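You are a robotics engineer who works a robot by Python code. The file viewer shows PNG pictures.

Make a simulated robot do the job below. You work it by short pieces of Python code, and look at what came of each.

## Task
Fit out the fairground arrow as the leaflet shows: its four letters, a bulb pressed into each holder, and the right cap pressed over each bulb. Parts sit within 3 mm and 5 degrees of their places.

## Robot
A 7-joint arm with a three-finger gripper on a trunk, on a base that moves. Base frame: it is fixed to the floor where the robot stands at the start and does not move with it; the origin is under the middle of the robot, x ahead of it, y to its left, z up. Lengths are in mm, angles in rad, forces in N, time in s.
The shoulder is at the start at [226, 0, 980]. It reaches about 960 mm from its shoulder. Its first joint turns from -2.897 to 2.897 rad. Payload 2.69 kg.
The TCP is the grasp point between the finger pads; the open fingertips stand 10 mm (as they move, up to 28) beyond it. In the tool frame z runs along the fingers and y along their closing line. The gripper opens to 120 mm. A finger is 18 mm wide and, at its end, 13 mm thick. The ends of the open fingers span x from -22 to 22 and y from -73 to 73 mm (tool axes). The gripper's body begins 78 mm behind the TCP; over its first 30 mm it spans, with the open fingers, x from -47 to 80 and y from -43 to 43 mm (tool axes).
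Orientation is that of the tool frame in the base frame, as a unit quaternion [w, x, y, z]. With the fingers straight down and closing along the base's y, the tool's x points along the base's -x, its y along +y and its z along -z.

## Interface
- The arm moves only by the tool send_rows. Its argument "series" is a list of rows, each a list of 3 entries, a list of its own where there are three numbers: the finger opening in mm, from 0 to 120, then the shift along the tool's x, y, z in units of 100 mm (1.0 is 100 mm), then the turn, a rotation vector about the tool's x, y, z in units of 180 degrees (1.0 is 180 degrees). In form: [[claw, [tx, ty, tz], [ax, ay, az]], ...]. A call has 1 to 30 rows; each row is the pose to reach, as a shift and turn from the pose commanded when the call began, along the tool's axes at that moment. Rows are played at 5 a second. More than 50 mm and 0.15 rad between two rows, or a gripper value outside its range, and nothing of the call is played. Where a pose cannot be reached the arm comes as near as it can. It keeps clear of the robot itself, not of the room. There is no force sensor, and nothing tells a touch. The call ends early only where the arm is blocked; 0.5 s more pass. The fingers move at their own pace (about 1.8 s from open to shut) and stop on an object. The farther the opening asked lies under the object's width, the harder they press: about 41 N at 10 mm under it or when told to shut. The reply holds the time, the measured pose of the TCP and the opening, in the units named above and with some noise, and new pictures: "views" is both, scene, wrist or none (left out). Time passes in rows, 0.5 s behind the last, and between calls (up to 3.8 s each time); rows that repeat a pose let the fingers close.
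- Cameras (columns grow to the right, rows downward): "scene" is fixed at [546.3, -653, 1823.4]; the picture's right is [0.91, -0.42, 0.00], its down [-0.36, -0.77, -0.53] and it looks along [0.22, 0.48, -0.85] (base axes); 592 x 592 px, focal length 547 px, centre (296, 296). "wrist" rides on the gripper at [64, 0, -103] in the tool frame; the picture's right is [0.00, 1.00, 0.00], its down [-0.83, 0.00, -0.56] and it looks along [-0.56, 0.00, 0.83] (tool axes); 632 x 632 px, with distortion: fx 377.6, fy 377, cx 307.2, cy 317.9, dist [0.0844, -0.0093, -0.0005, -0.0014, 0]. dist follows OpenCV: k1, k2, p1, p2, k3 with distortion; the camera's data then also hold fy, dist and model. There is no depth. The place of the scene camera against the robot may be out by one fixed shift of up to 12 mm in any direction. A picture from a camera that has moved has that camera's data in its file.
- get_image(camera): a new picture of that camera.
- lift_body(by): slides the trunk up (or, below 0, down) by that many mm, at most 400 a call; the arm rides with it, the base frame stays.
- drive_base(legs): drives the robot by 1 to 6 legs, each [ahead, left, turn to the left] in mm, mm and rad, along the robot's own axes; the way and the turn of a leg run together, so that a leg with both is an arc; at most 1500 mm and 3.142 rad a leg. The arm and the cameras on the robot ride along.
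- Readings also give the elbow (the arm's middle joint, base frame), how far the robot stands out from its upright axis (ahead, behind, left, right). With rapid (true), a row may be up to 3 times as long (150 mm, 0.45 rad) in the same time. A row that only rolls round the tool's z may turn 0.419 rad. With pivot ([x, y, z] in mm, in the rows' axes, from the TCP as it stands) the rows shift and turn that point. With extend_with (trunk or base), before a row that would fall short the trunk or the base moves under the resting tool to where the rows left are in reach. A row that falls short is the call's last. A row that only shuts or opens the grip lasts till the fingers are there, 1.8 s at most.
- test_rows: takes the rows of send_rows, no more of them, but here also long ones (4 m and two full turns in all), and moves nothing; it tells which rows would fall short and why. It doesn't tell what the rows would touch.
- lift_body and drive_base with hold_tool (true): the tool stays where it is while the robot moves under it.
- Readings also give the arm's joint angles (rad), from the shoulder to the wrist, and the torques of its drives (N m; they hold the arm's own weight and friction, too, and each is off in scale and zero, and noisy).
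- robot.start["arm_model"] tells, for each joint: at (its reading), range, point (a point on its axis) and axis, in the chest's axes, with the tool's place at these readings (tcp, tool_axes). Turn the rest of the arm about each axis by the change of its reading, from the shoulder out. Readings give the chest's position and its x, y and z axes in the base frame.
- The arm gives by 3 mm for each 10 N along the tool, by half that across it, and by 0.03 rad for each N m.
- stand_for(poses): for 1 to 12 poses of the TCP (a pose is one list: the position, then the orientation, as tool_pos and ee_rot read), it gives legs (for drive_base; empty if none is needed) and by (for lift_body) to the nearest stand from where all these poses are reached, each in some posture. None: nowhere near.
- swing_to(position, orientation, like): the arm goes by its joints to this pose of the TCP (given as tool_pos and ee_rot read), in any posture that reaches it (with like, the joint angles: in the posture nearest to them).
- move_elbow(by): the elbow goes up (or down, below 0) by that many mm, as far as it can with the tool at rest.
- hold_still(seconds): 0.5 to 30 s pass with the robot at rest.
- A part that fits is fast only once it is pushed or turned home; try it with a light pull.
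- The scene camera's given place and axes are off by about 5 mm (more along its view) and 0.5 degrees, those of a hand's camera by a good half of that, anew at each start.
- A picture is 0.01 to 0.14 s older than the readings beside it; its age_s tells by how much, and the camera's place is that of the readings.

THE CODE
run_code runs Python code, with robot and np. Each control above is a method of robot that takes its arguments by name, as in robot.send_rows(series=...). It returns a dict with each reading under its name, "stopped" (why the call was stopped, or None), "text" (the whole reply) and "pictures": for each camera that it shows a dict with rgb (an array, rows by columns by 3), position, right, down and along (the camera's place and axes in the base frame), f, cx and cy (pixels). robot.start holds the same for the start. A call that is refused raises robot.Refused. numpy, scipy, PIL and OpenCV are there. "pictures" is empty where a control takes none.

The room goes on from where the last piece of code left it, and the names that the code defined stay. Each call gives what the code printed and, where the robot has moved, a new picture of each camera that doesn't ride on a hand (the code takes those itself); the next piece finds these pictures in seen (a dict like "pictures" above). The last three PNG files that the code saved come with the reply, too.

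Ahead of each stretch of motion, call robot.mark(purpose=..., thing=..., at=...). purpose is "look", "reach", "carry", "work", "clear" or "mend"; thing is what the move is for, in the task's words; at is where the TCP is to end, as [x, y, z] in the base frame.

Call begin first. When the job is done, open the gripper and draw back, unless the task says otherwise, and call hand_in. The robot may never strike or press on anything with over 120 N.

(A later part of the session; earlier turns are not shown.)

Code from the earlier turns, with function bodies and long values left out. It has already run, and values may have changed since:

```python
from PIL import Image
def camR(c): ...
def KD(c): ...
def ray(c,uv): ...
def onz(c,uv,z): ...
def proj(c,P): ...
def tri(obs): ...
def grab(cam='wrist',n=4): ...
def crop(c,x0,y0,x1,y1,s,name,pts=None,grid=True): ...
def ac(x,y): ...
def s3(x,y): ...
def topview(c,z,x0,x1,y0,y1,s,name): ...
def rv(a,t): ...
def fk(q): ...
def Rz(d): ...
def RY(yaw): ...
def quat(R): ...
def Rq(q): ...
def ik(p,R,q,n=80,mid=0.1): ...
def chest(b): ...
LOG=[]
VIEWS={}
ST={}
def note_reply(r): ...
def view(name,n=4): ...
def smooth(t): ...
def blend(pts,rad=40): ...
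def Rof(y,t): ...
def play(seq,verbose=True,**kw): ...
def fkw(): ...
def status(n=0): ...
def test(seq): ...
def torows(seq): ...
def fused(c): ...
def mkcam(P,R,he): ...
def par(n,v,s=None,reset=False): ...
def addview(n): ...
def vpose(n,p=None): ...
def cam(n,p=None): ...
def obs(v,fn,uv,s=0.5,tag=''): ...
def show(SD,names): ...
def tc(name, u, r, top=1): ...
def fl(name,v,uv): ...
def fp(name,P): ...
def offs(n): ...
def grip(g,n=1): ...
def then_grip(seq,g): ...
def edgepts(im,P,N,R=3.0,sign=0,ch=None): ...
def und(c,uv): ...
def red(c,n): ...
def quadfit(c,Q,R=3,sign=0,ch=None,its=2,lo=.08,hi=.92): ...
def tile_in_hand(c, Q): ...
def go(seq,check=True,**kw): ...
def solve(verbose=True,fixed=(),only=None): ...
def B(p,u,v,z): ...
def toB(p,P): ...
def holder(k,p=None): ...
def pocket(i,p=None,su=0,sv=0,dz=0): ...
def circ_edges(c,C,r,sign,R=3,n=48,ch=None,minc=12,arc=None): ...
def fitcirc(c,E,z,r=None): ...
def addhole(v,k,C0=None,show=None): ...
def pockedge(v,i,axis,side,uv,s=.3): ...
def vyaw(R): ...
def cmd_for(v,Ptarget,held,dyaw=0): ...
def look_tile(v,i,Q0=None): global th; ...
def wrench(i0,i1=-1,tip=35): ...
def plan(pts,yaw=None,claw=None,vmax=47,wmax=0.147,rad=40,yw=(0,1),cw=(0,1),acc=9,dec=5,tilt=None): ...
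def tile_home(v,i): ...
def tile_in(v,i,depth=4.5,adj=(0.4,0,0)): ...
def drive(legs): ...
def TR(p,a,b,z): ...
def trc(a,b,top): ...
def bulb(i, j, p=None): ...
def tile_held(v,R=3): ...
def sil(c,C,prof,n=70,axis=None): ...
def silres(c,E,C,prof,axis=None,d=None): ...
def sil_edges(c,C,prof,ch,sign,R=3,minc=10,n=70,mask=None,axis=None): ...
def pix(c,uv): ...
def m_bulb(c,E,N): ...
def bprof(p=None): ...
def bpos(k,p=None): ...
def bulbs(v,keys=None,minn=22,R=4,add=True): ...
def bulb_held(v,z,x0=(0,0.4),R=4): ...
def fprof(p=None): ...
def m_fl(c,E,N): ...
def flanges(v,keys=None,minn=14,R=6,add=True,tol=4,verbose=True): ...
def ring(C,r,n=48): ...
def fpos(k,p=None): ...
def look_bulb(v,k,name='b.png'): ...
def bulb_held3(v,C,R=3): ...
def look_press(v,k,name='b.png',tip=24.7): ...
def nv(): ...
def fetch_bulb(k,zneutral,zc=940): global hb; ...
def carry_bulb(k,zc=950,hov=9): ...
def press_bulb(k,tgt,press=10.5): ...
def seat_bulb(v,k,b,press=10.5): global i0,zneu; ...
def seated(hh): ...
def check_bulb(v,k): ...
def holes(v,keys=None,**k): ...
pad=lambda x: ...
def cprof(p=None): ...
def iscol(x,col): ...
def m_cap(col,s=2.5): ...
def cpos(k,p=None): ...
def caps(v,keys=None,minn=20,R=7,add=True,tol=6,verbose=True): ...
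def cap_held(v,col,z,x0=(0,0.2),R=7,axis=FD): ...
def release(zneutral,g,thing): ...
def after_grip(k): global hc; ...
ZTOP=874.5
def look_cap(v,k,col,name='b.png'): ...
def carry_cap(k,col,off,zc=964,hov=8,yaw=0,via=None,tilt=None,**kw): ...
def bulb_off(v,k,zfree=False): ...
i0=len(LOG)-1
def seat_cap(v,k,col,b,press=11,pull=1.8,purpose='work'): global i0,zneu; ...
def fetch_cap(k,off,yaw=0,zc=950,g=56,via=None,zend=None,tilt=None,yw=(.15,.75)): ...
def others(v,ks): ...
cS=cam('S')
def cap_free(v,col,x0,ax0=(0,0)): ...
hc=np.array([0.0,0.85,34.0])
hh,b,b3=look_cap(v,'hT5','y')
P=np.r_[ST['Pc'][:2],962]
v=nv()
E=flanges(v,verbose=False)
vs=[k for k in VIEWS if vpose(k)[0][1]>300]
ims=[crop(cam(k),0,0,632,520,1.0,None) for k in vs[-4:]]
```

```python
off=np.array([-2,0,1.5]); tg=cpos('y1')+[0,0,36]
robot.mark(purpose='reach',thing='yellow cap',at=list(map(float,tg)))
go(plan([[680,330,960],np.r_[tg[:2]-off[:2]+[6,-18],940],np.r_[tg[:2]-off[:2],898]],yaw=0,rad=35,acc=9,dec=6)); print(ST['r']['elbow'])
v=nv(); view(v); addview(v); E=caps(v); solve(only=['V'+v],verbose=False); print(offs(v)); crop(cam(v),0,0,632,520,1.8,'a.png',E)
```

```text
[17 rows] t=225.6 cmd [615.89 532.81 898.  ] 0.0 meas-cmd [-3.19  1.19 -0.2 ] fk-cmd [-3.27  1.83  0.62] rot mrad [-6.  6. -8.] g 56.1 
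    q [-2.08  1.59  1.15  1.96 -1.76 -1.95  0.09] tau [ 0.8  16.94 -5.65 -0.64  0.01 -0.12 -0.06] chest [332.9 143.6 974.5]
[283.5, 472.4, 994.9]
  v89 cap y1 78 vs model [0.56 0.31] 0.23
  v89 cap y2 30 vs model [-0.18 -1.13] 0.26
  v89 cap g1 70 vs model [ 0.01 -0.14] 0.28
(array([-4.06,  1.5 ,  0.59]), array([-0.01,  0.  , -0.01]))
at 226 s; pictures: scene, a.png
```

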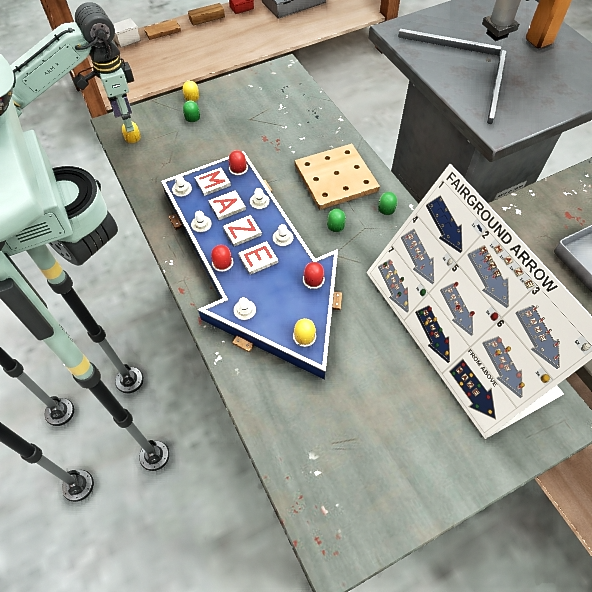

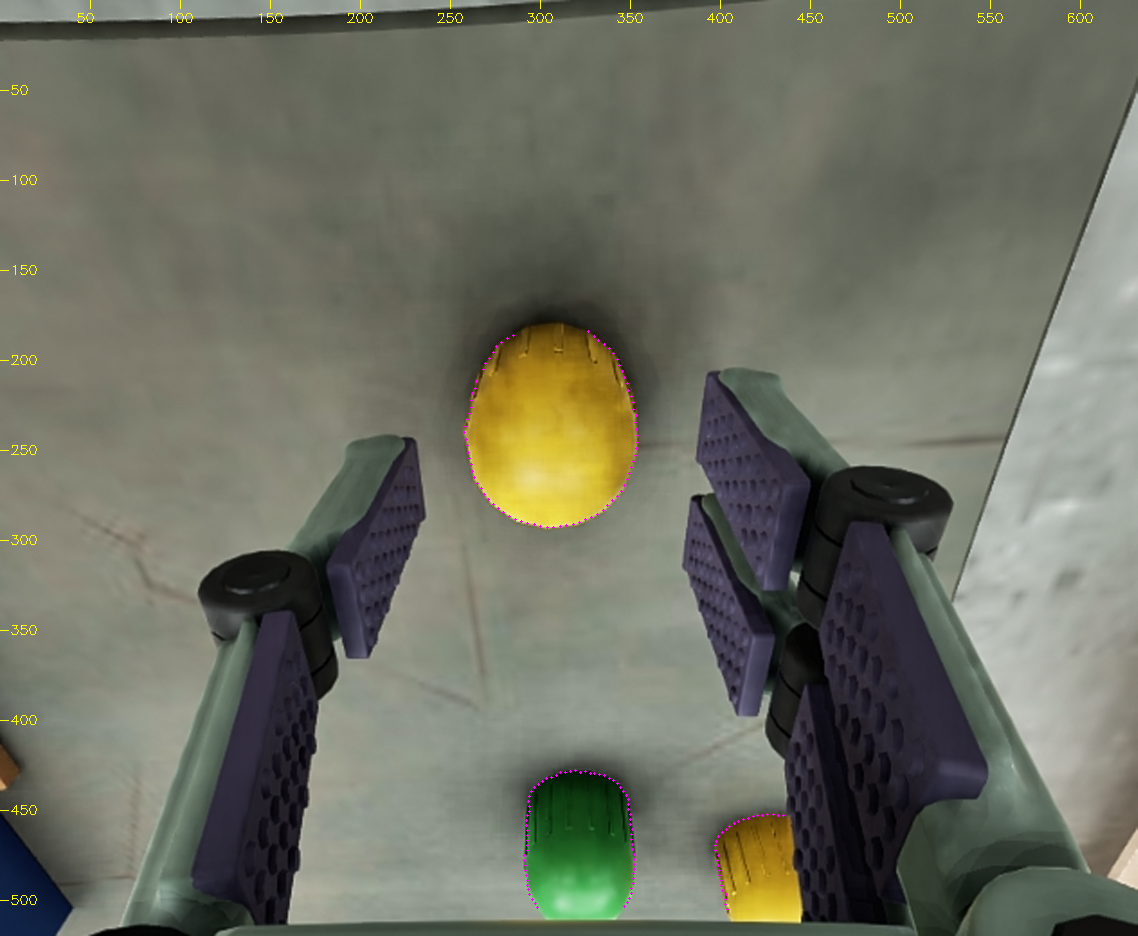

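```python
c=cam(v); n_=np.cross(ray(cS,np.array([107.,110])),ray(cS,np.array([380.,23]))); d_=ray(c,np.array([622.,476])); o=np.array(c['position'])
print('shelf edge',o+d_*((cS['position']-o)@n_)/(d_@n_))
tgt=cmd_for(v,cpos('y1'),np.array([0,0.1,36])); print(tgt)
robot.mark(purpose='reach',thing='yellow cap',at=list(map(float,tgt)))
go(then_grip(plan([np.r_[tgt[:2],880],tgt],rad=10,acc=9,dec=4),26)); assert 36.5<ST['g']<42
v=after_grip('y1')
```

```text
shelf edge [1993.34 1795.84    2.64]
[618.1  531.4  857.04]
[5 rows] t=227.6 cmd [618.1  531.4  857.04] 0.0 meas-cmd [-4.5   1.5  -0.64] fk-cmd [-2.4   0.69 -2.55] rot mrad [-6.  6. -8.] g 38.5 
    q [-2.08  1.52  1.2   2.   -1.69 -1.93  0.08] tau [ 0.44 16.54 -5.64 -0.17  0.   -0.06 -0.02] chest [333.1 142.9 964. ]
from table [ 0.64  0.58 34.57] held [ 0.76  0.05 34.57] 0.18 [ 0.68  0.06 34.71] offs [-3.41  0.99 -0.85]
at 228 s; pictures: scene, a.png
```

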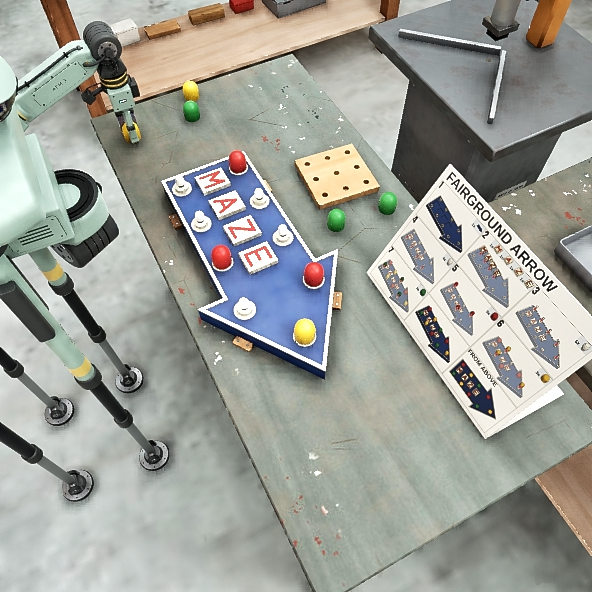

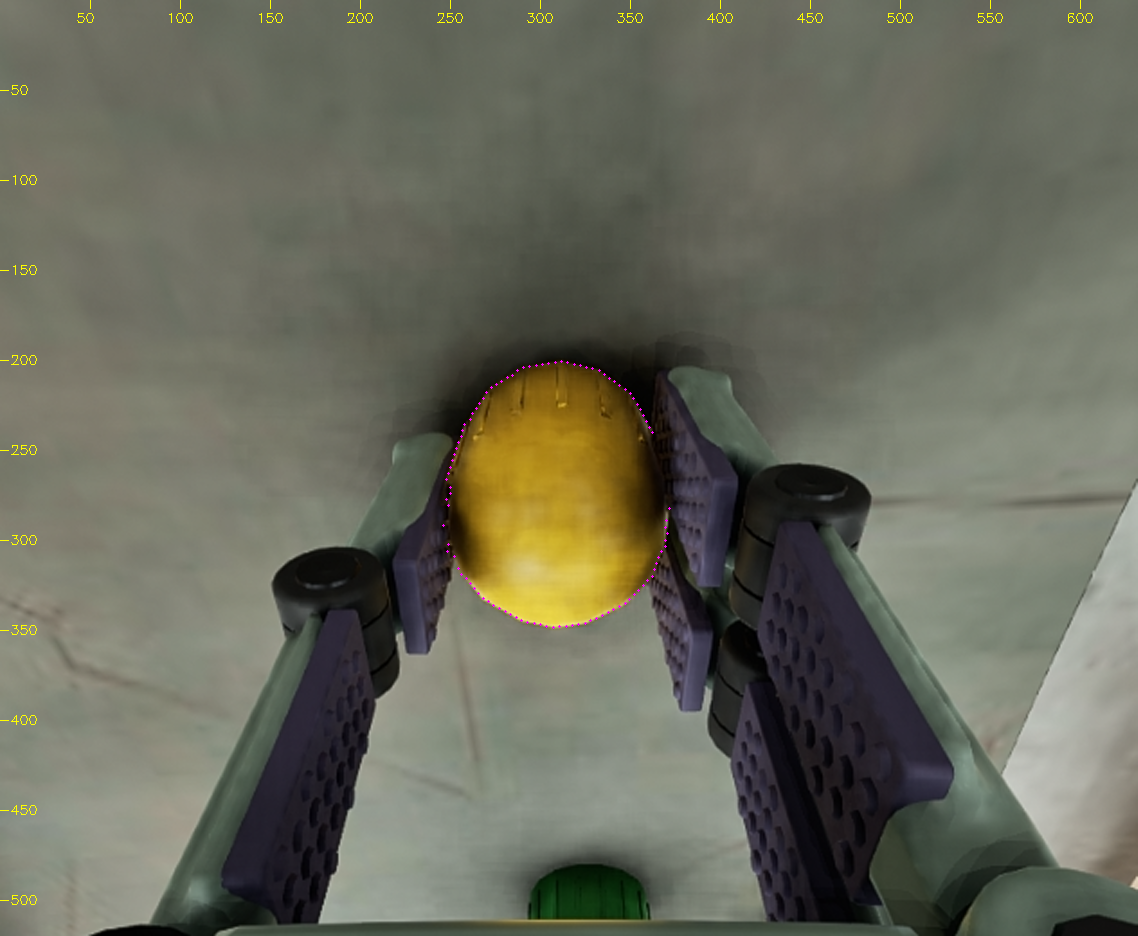

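```python
k='hB2'; h=holder(k); off=np.array([-4.0,1.2,1.0]); tgt=np.r_[h[:2],ZTOP+8]-RY(0)@hc-off
robot.mark(purpose='carry',thing='yellow cap',at=[float(h[0]),float(h[1]),899])
go(plan([np.r_[ST['Pc'][:2]+[2,-6],950],[675,340,964],[680,218,964]],yaw=0,claw=26,rad=30,acc=8,dec=12))
v=nv(); view(v); addview(v); E=flanges(v,verbose=False); solve(only=['V'+v],verbose=False); print(offs(v))
others(v,['hB1','hB2','hT2']); crop(cam(v),0,0,632,520,1.5,'a.png',E)
```

```text
[12 rows] t=230.4 cmd [680. 218. 964.] 0.0 meas-cmd [-5.7  2.5 -0.5] fk-cmd [-5.77  0.95 -1.93] rot mrad [-4.  6. -8.] g 38.5 
    q [-1.67  1.95  0.9   2.34 -2.32 -1.73 -0.86] tau [ 0.08  9.8  -3.44 -4.49 -0.02  0.05  0.03] chest [333.  142.9 964.3]
(array([-5.66,  1.21,  0.32]), array([-0.  ,  0.01, -0.01]))
('v91', 'hB1', 96, 88, array([ 0.09, -0.  ]), np.float64(0.11))
('v91', 'hB2', 103, 120, array([ 0.05, -0.03]), np.float64(0.06))
('v91', 'hT2', 46, 120, array([ 0.05, -0.04]), np.float64(0.23))
at 230 s; pictures: scene, a.png
```

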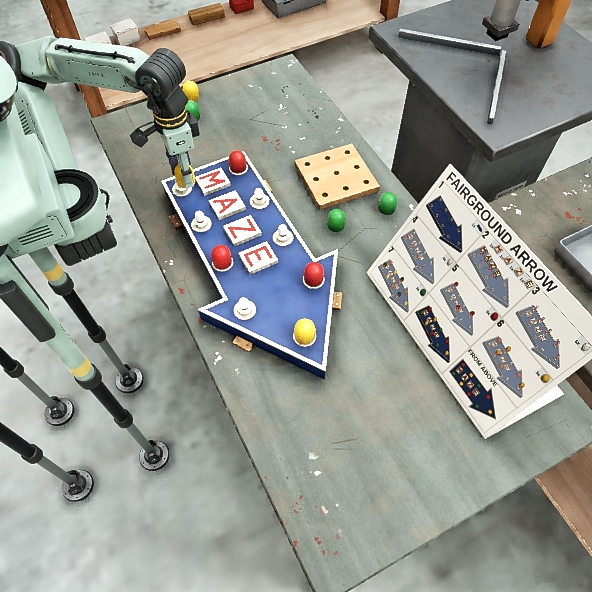

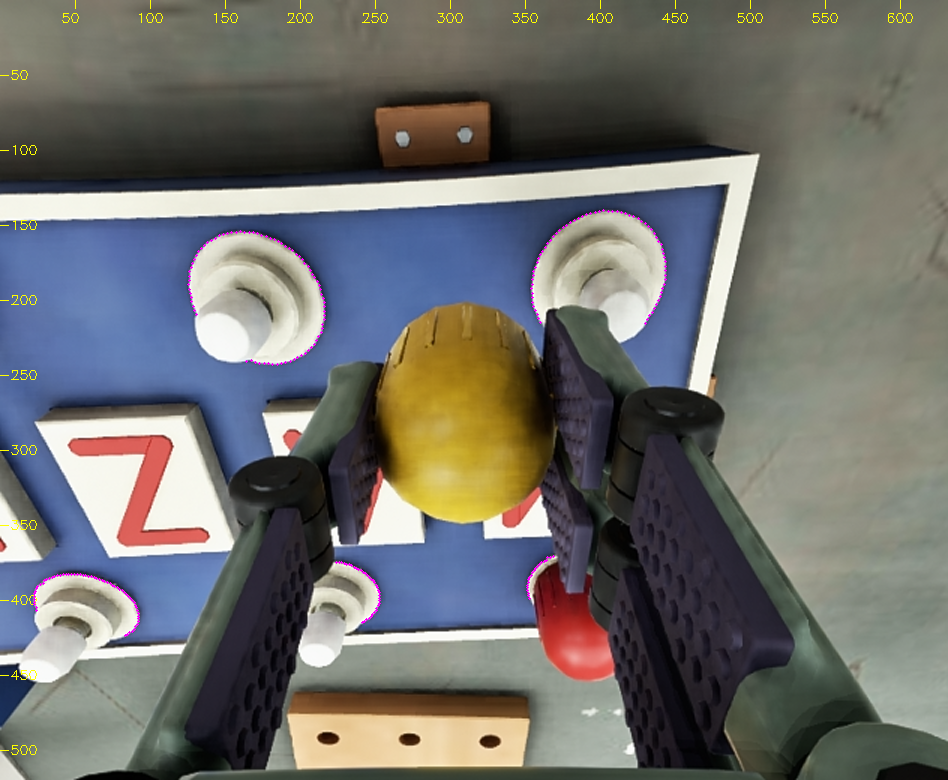

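```python
off=np.array([-5.8,1.2,0.2]); tgt=np.r_[h[:2],ZTOP+8]-RY(0)@hc-off
seq=plan([np.r_[tgt[:2],962],tgt],yaw=0,claw=26,rad=18,acc=12,dec=3); print([s[1].round(0).tolist() for s in seq])
go(seq); v=nv(); hh,b,b3=look_cap(v,k,'y')
```

```text
[[680.0, 206.0, 964.0], [680.0, 180.0, 963.0], [680.0, 155.0, 960.0], [679.0, 146.0, 942.0], [679.0, 145.0, 928.0], [679.0, 145.0, 920.0], [679.0, 145.0, 917.0]]
[7 rows] t=232.1 cmd [679.45 145.05 916.87] 0.0 meas-cmd [-5.95  1.35  2.23] fk-cmd [-4.82  1.24 -0.05] rot mrad [-6.  6. -8.] g 38.5 
    q [-1.43  1.93  0.98  2.46 -2.26 -1.62 -1.16] tau [ 0.36  9.8  -3.68 -3.93  0.03 -0.04 -0.05] chest [333.1 142.9 964.4]
flange in tool [ 0.82  0.01 55.81] cap [ 0.57 -0.17 34.57] 0.21 [ 0.24 -0.15 35.13] cap above flange 21.24 offs [-5.43  1.53  2.14] n 235
at 232 s; pictures: scene, b.png
```

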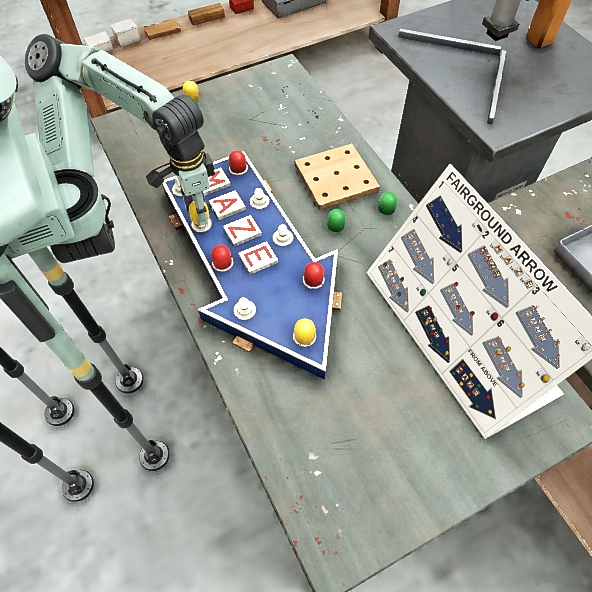

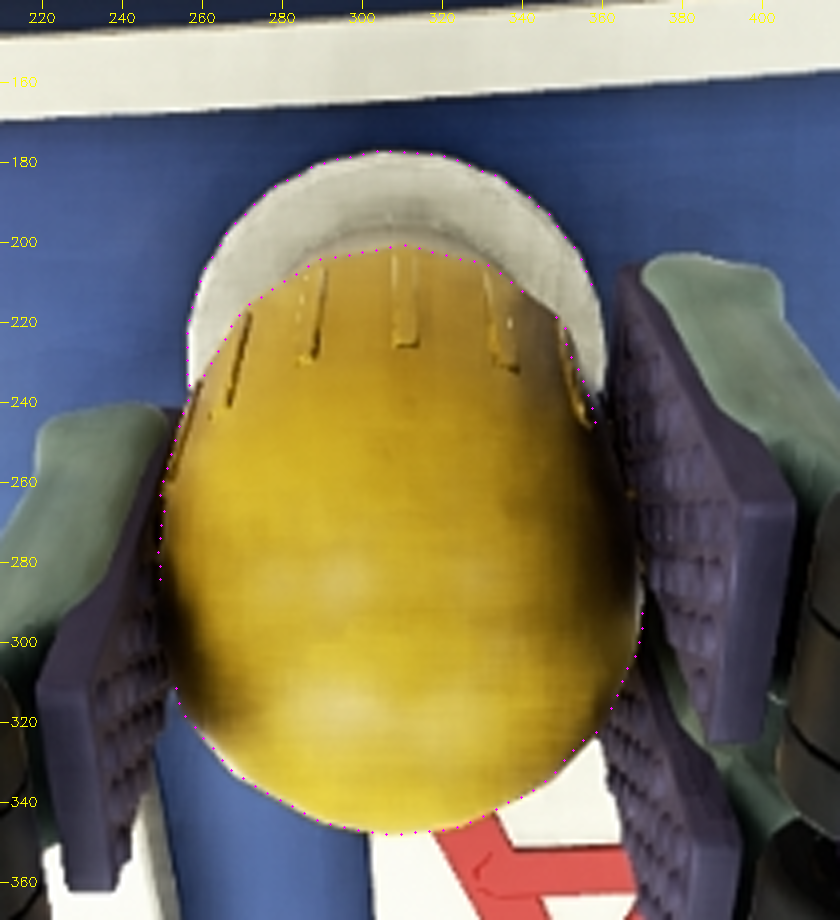

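```python
d,e,f=seat_cap(v,'hB2','y',b,pull=1.4)
```

```text
corr [ -0.37   0.06 -19.64]
[11 rows] t=234.5 cmd [679.07 145.12 898.63] 0.0 meas-cmd [-5.47  1.28  0.87] fk-cmd [-5.42  1.17 -1.33] rot mrad [-10.   2. -10.] g 38.0 
    q [-1.44  1.92  1.02  2.5  -2.22 -1.59 -1.16] tau [-0.7  10.77 -3.74 -4.26 -0.09 -1.54  0.01] chest [333.2 142.6 963.5]
flange in tool [ 0.49  0.13 35.97] cap [ 0.57 -0.16 34.57] 0.2 [ 0.34 -0.14 34.96] cap above flange 1.4 offs [-5.63  1.42  0.54] n 199
pull force [ 1.63 -4.73 -4.36] height 1.4 off centre [-0.08  0.29]
at 235 s; pictures: scene, b.png
```

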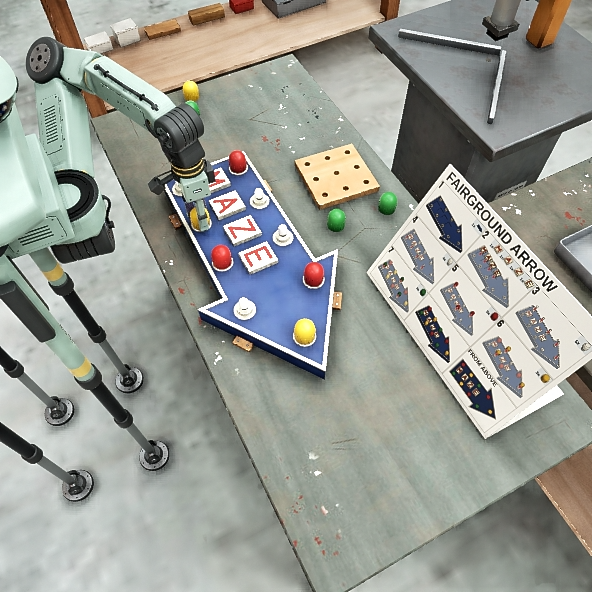

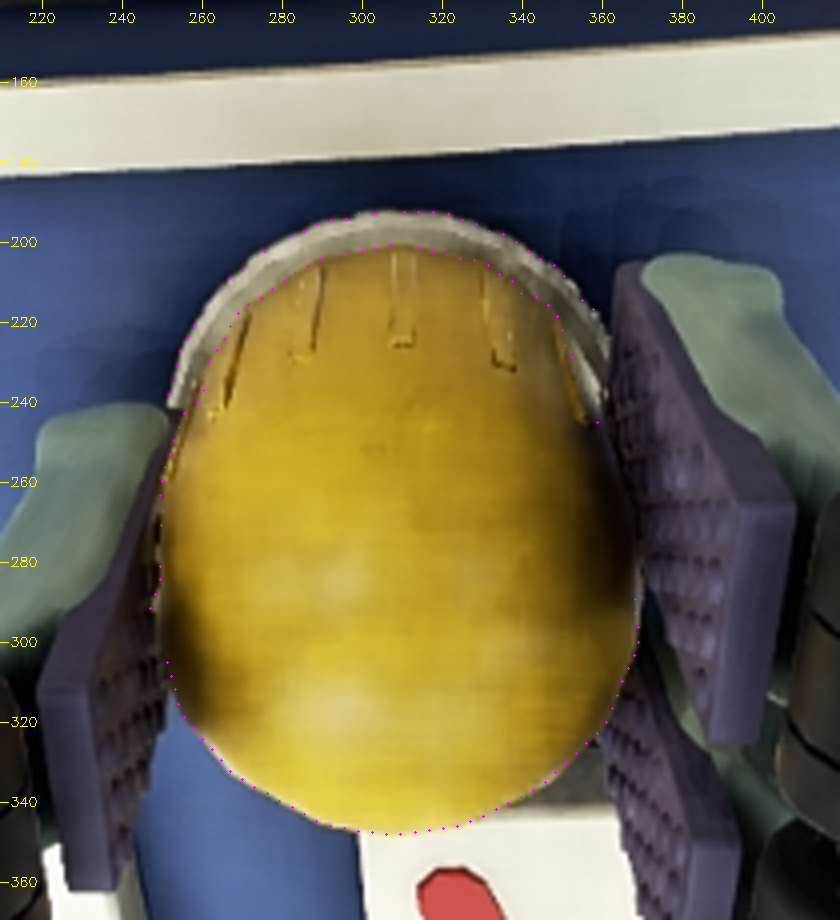

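```python
release(zneu-1.0,56,'yellow cap')
v=nv(); hh,b,b3=look_cap(v,'hB2','y'); print('seat',hh-b3)
v=fetch_cap('y2',np.array([-3.8,1.2,-0.3]),zc=955,zend=935); print(ST['r']['elbow'])
```

```text
flange in tool [ 0.8  -0.95 35.01] cap [ 0.49 -1.19 34.57] 0.18 [ 0.57 -1.19 34.42] cap above flange 0.44 offs [-5.04  2.36  1.96] n 184
seat [0.23 0.23 0.59]
[19 rows] t=240.4 cmd [813.   619.66 857.93] 0.0 meas-cmd [-2.5   1.84 -0.33] fk-cmd [-2.33  1.07 -2.79] rot mrad [-6.  8.  0.] g 40.0 
    q [-1.54  1.72  1.43  1.26 -1.67 -1.76  0.26] tau [ 0.34 22.67 -5.61 -0.04  0.03 -0.06 -0.02] chest [333.1 142.9 963.7]
from table [ 1.01  0.5  35.54] held [ 1.36  0.55 35.54] 0.14 [ 1.2   0.57 35.84] offs [-2.54  1.   -0.76]
[479.6, 496.2, 1025.8]
at 240 s; pictures: scene, b.png, a.png
```

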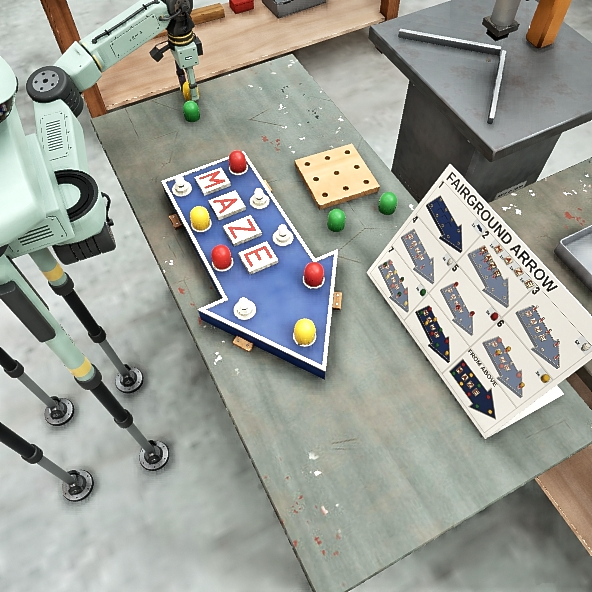

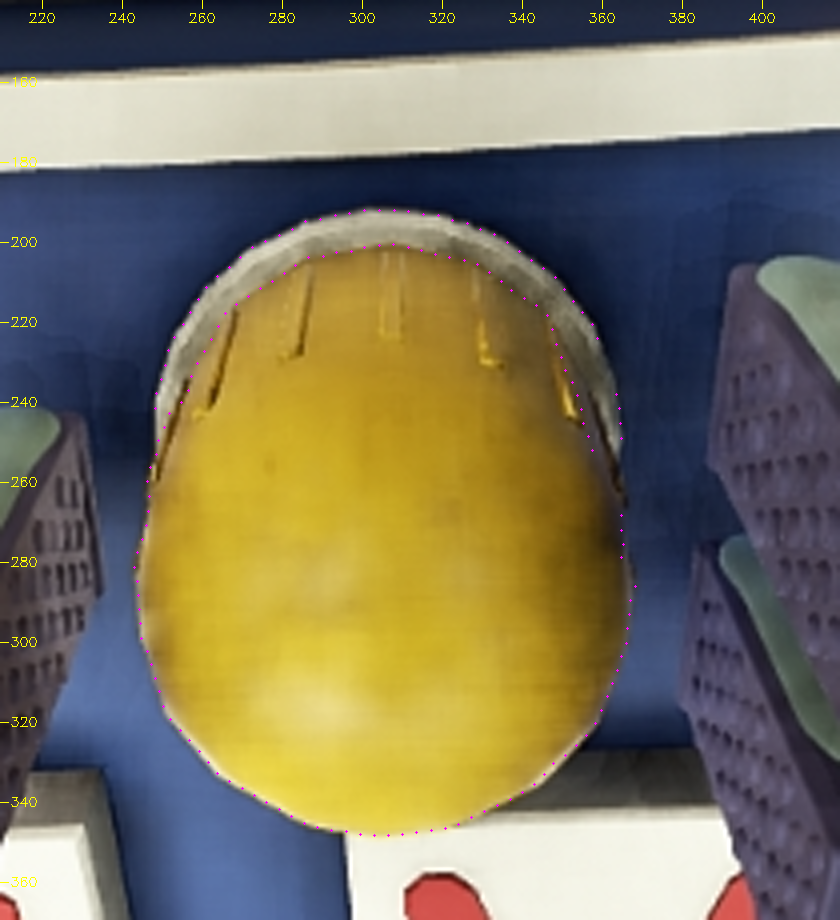

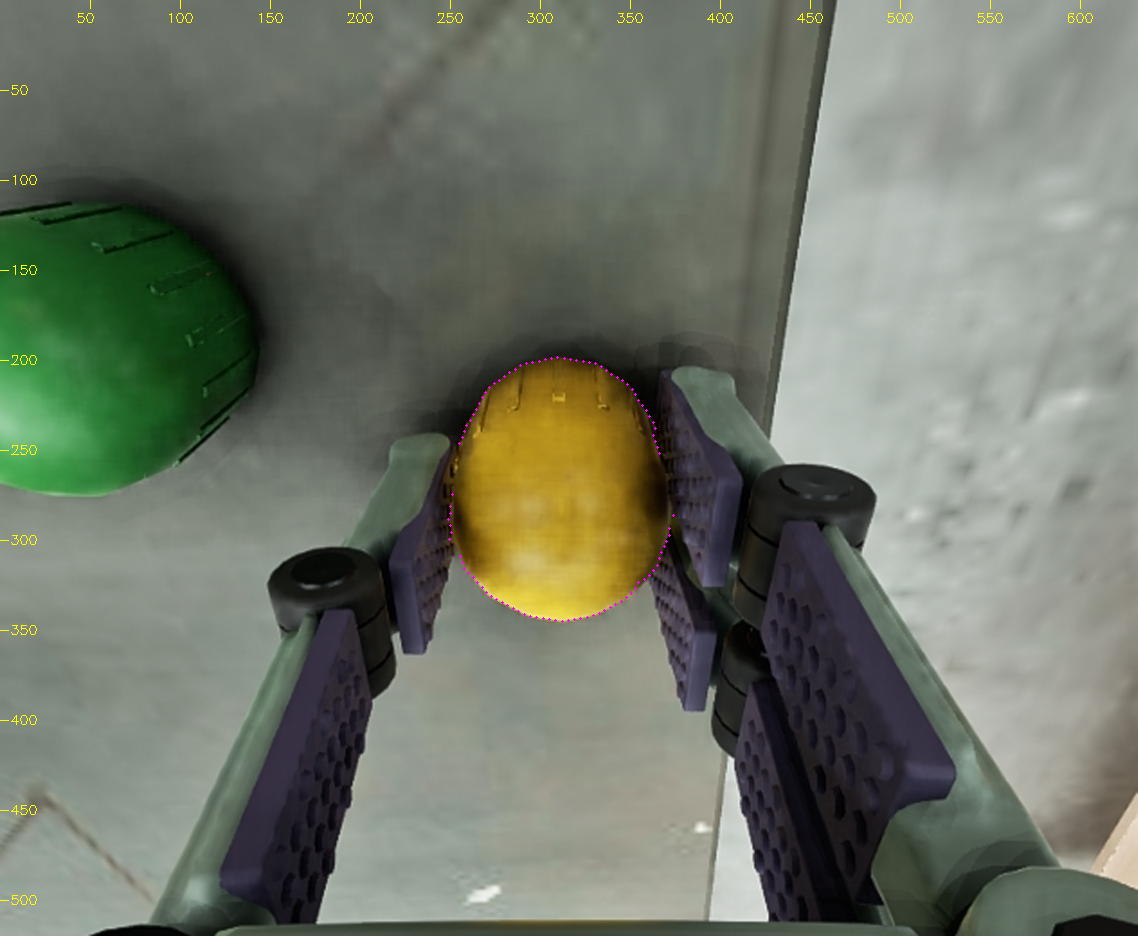

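```python
v,hh,b=carry_cap('hT2','y',np.array([-5.2,1.2,1.0]),zc=966)
```

```text
[[823.0, 222.0, 966.0], [824.0, 186.0, 966.0], [825.0, 158.0, 960.0], [825.0, 151.0, 942.0], [825.0, 151.0, 928.0], [825.0, 151.0, 920.0], [825.0, 151.0, 917.0]]
[19 rows] t=244.7 cmd [825.19 150.93 917.04] 0.0 meas-cmd [-6.49  0.67  1.36] fk-cmd [-5.73 -0.07 -0.16] rot mrad [-8.  8.  0.] g 40.0 
    q [-1.14  1.91  1.24  2.06 -2.04 -1.68 -1.  ] tau [ 0.81 14.11 -5.14 -2.78  0.01 -0.03 -0.05] chest [333.  142.9 964.2]
flange in tool [-0.2   1.37 55.48] cap [ 1.24  0.55 35.54] 0.2 [ 0.99  0.57 36.02] cap above flange 19.94 offs [-6.38  0.72  1.65] n 140
at 245 s; pictures: scene, b.png, a.png
```

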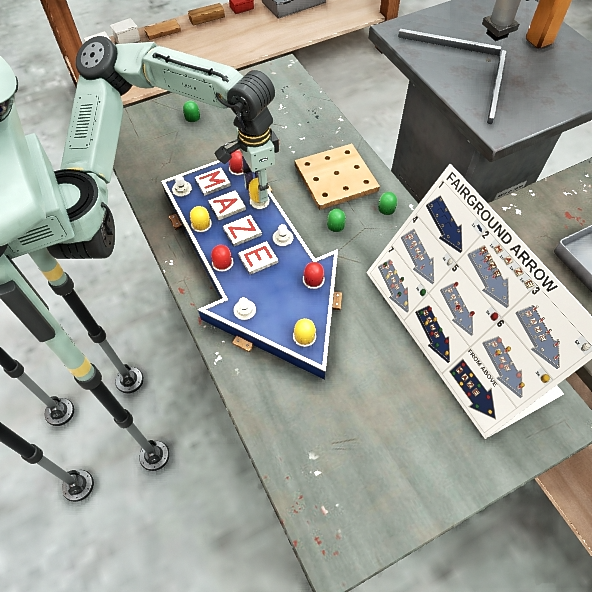

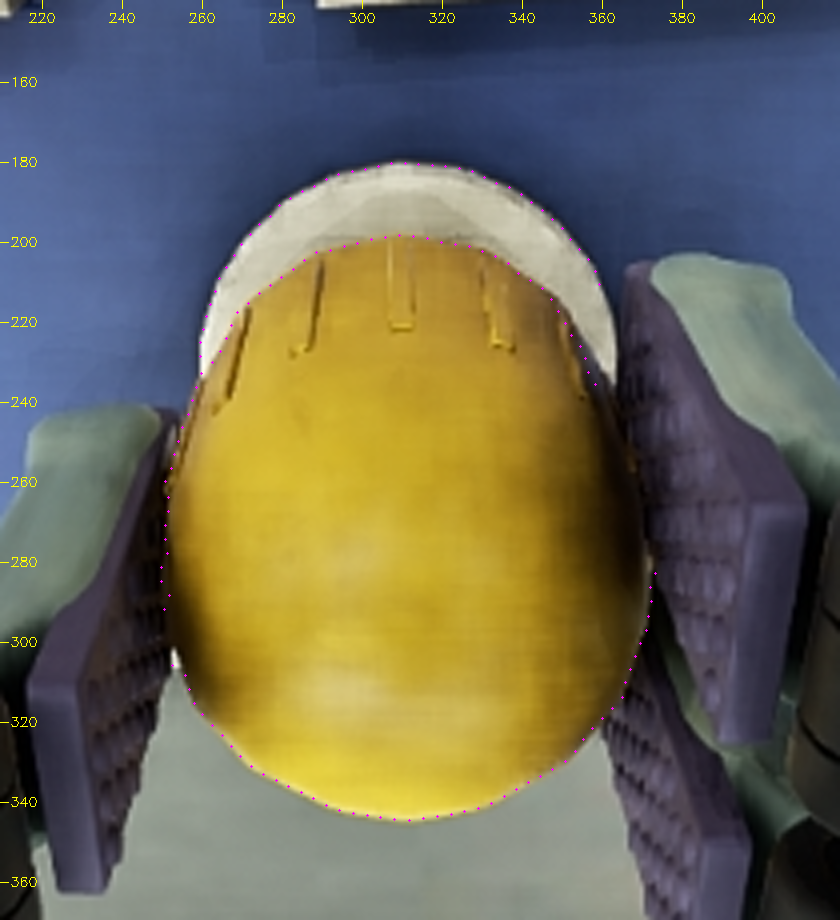

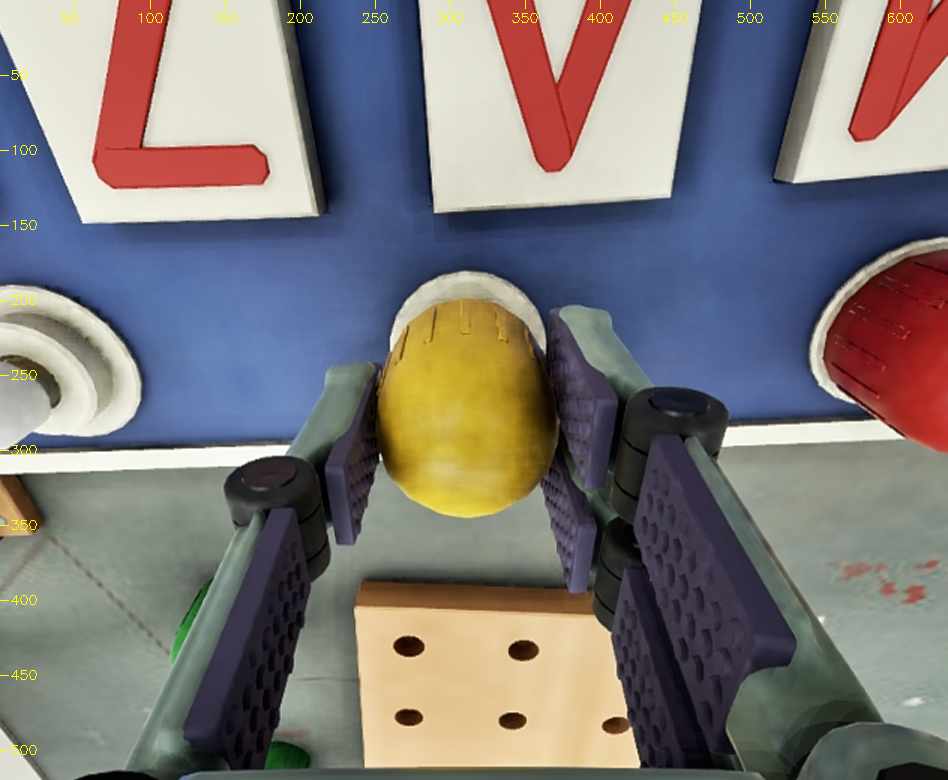

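```python
d,e,f=seat_cap(v,'hT2','y',b,pull=1.3)
```

```text
corr [  1.31   0.7  -18.35]
[11 rows] t=246.9 cmd [826.49 151.63 899.99] 0.0 meas-cmd [-6.29 -0.03  0.21] fk-cmd [-5.99  0.15 -2.38] rot mrad [-8.  8.  0.] g 39.4 
    q [-1.14  1.88  1.27  2.08 -2.   -1.67 -1.01] tau [-0.03 14.09 -5.99 -4.02  1.08  0.65  0.07] chest [332.9 142.8 963.8]
flange in tool [ 1.    0.9  36.35] cap [ 0.58  0.74 35.54] 0.15 [ 0.6   0.74 35.5 ] cap above flange 0.81 offs [-6.58  0.41 -0.44] n 110
pull force [-3.34 -1.49 -0.51] height 0.81 off centre [0.42 0.16]
at 247 s; pictures: scene, b.png
```

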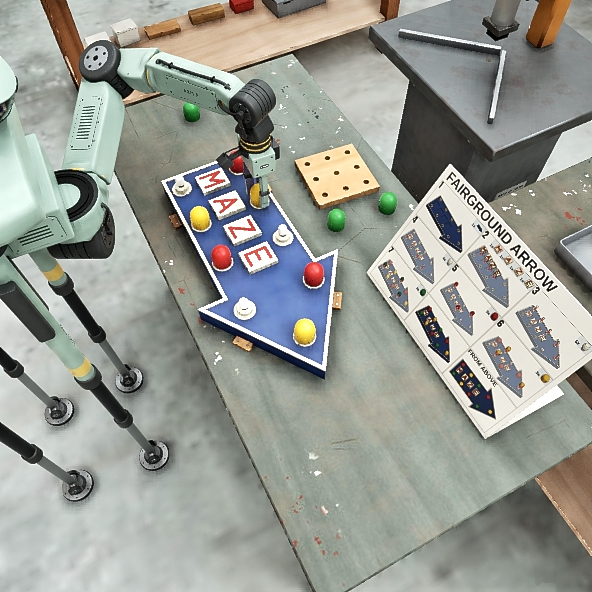

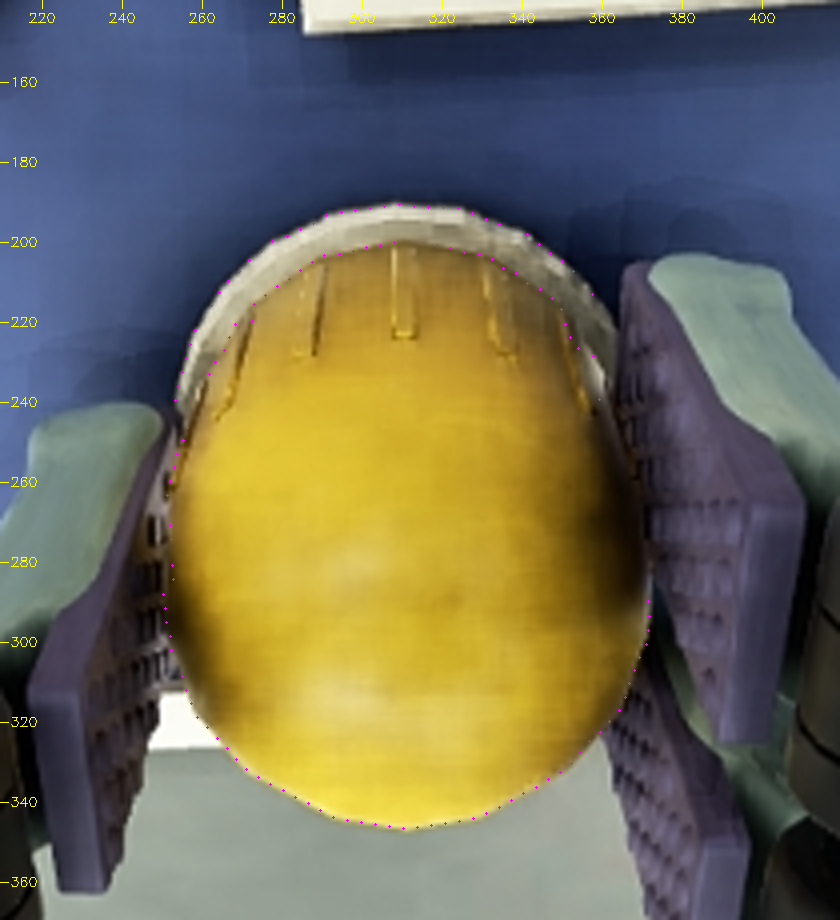

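```python
P=ST['Pc']+[0,0,1.8]
robot.mark(purpose='work',thing='yellow cap',at=list(map(float,P)))
go([(26,P,0.0,np.zeros(3))]); print(wrench(i0,tip=30)[0])
v=nv(); hh,b,b3=look_cap(v,'hT2','y'); print('seat',hh-b3)
```

```text
[1 rows] t=247.3 cmd [826.49 151.63 901.79] 0.0 meas-cmd [-6.39 -0.03 -1.49] fk-cmd [-6.3  -0.09 -4.51] rot mrad [-8. 10.  0.] g 39.4 
    q [-1.14  1.88  1.27  2.08 -2.   -1.67 -1.01] tau [-0.31 15.53 -7.27 -4.3   0.77  0.14  0.01] chest [333.2 142.8 964. ]
[-1.56 -1.97 -5.77  0.24  0.34  0.05]
flange in tool [ 0.72  0.89 36.34] cap [ 0.55  0.7  35.54] 0.17 [ 0.5   0.7  35.63] cap above flange 0.8 offs [-6.81  0.42 -2.25] n 110
seat [0.22 0.19 0.72]
at 247 s; pictures: scene, b.png
```

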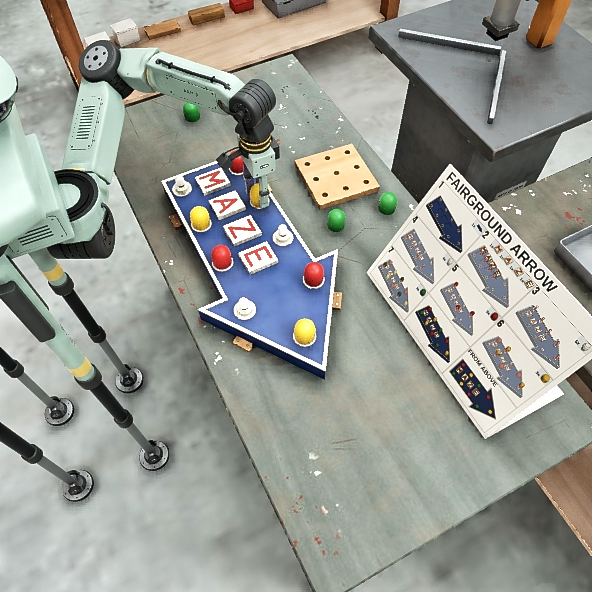

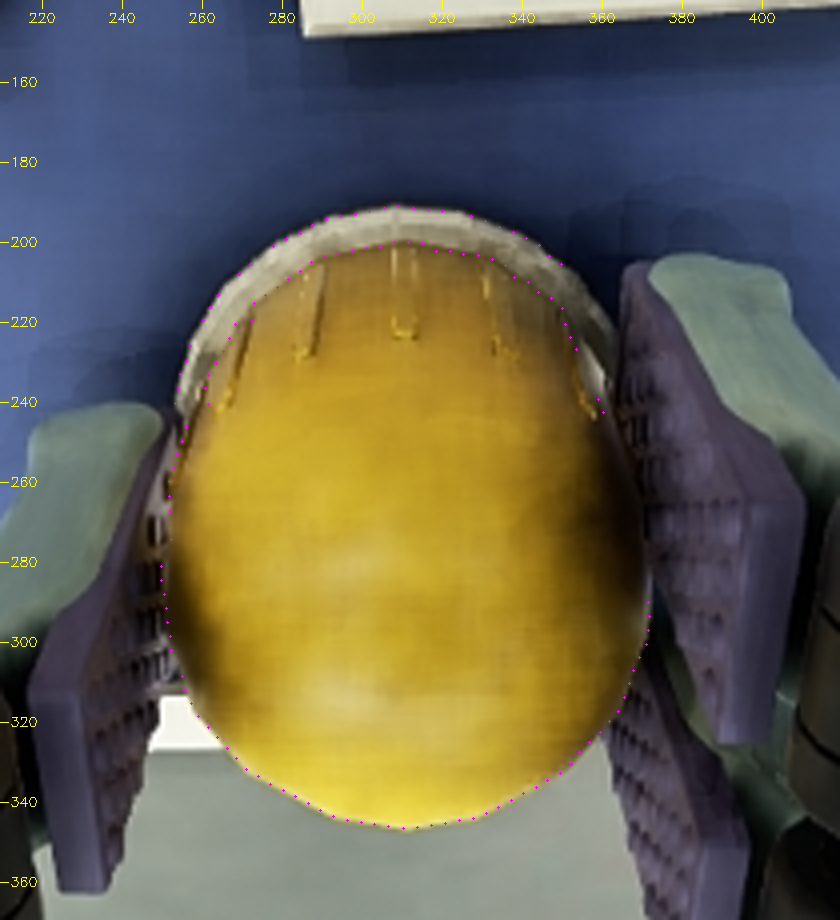

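```python
release(zneu-0.2,56,'yellow cap')
v=nv(); hh,b,b3=look_cap(v,'hT2','y'); print('seat',hh-b3); vT2=v
v=fetch_cap('g1',np.array([-2.8,1.0,-0.5]),zc=958,zend=935)
```

```text
flange in tool [ 2.18  0.25 36.48] cap [ 2.11 -0.01 35.54] 0.17 [ 1.98 -0.02 35.79] cap above flange 0.94 offs [-5.36  1.09  1.17] n 117
seat [0.21 0.27 0.69]
[17 rows] t=252.7 cmd [786.2  540.46 858.13] 0.0 meas-cmd [-4.1   0.54 -0.73] fk-cmd [-3.31  0.51 -3.55] rot mrad [-2.  6. -4.] g 39.1 
    q [-1.68  1.77  1.44  1.63 -1.78 -1.7   0.03] tau [ 0.42 19.13 -6.2  -0.9   0.01 -0.03 -0.02] chest [333.1 142.9 964.3]
from table [-1.08  0.78 34.8 ] held [-0.89  0.5  34.8 ] 0.2 [-1.2   0.46 35.35] offs [-3.72  0.42 -1.7 ]
at 253 s; pictures: scene, b.png, a.png
```

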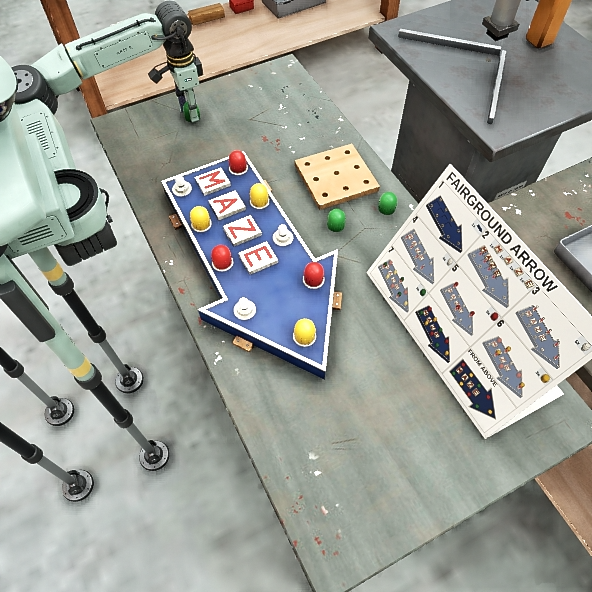

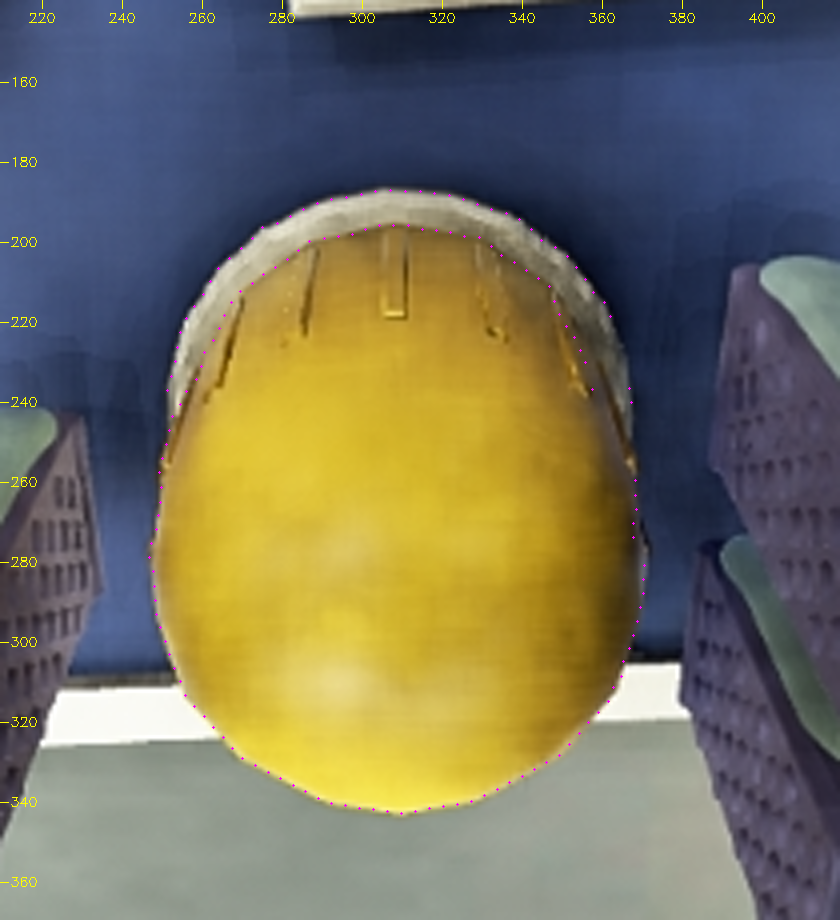

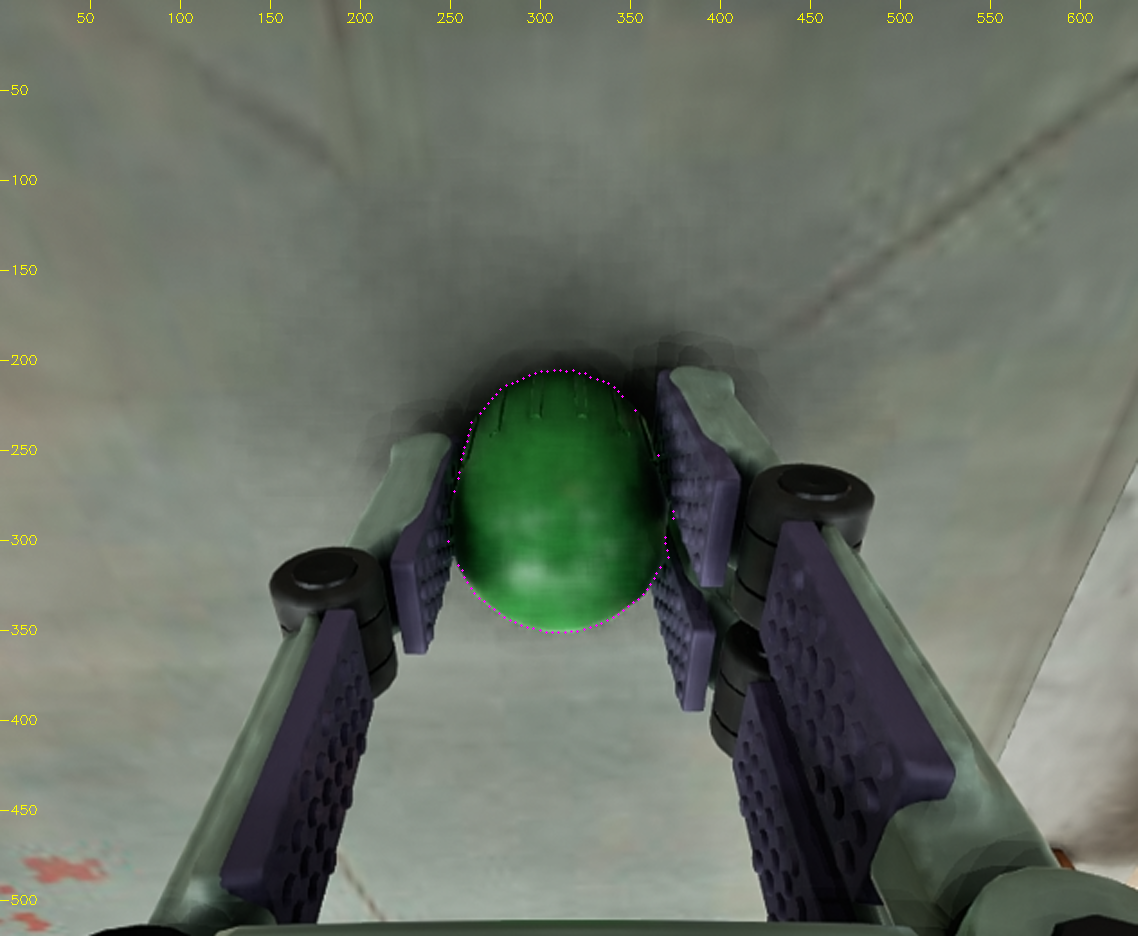

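```python
hc=np.array([-1.0,0.5,35.0])
v,hh,b=carry_cap('hB1','g',np.array([-5.2,1.0,0.8]),zc=958)
```

```text
[[702.0, 338.0, 958.0], [688.0, 304.0, 958.0], [677.0, 278.0, 955.0], [672.0, 265.0, 942.0], [672.0, 265.0, 928.0], [672.0, 265.0, 920.0], [672.0, 265.0, 917.0]]
[15 rows] t=256.0 cmd [671.84 264.68 916.7 ] 0.0 meas-cmd [-5.14  1.62  0.9 ] fk-cmd [-4.13  1.84 -0.19] rot mrad [-2.  6. -4.] g 39.1 
    q [-1.83  1.91  1.03  2.4  -2.2  -1.66 -0.69] tau [ 0.63 10.32 -4.02 -3.66  0.04 -0.02 -0.04] chest [333.1 142.9 964.4]
flange in tool [-1.07 -0.02 54.76] cap [-1.01  0.53 35.  ] 0.16 [-1.35  0.48 35.52] cap above flange 19.76 offs [-4.93  1.79  1.27] n 163
at 256 s; pictures: scene, b.png, a.png
```

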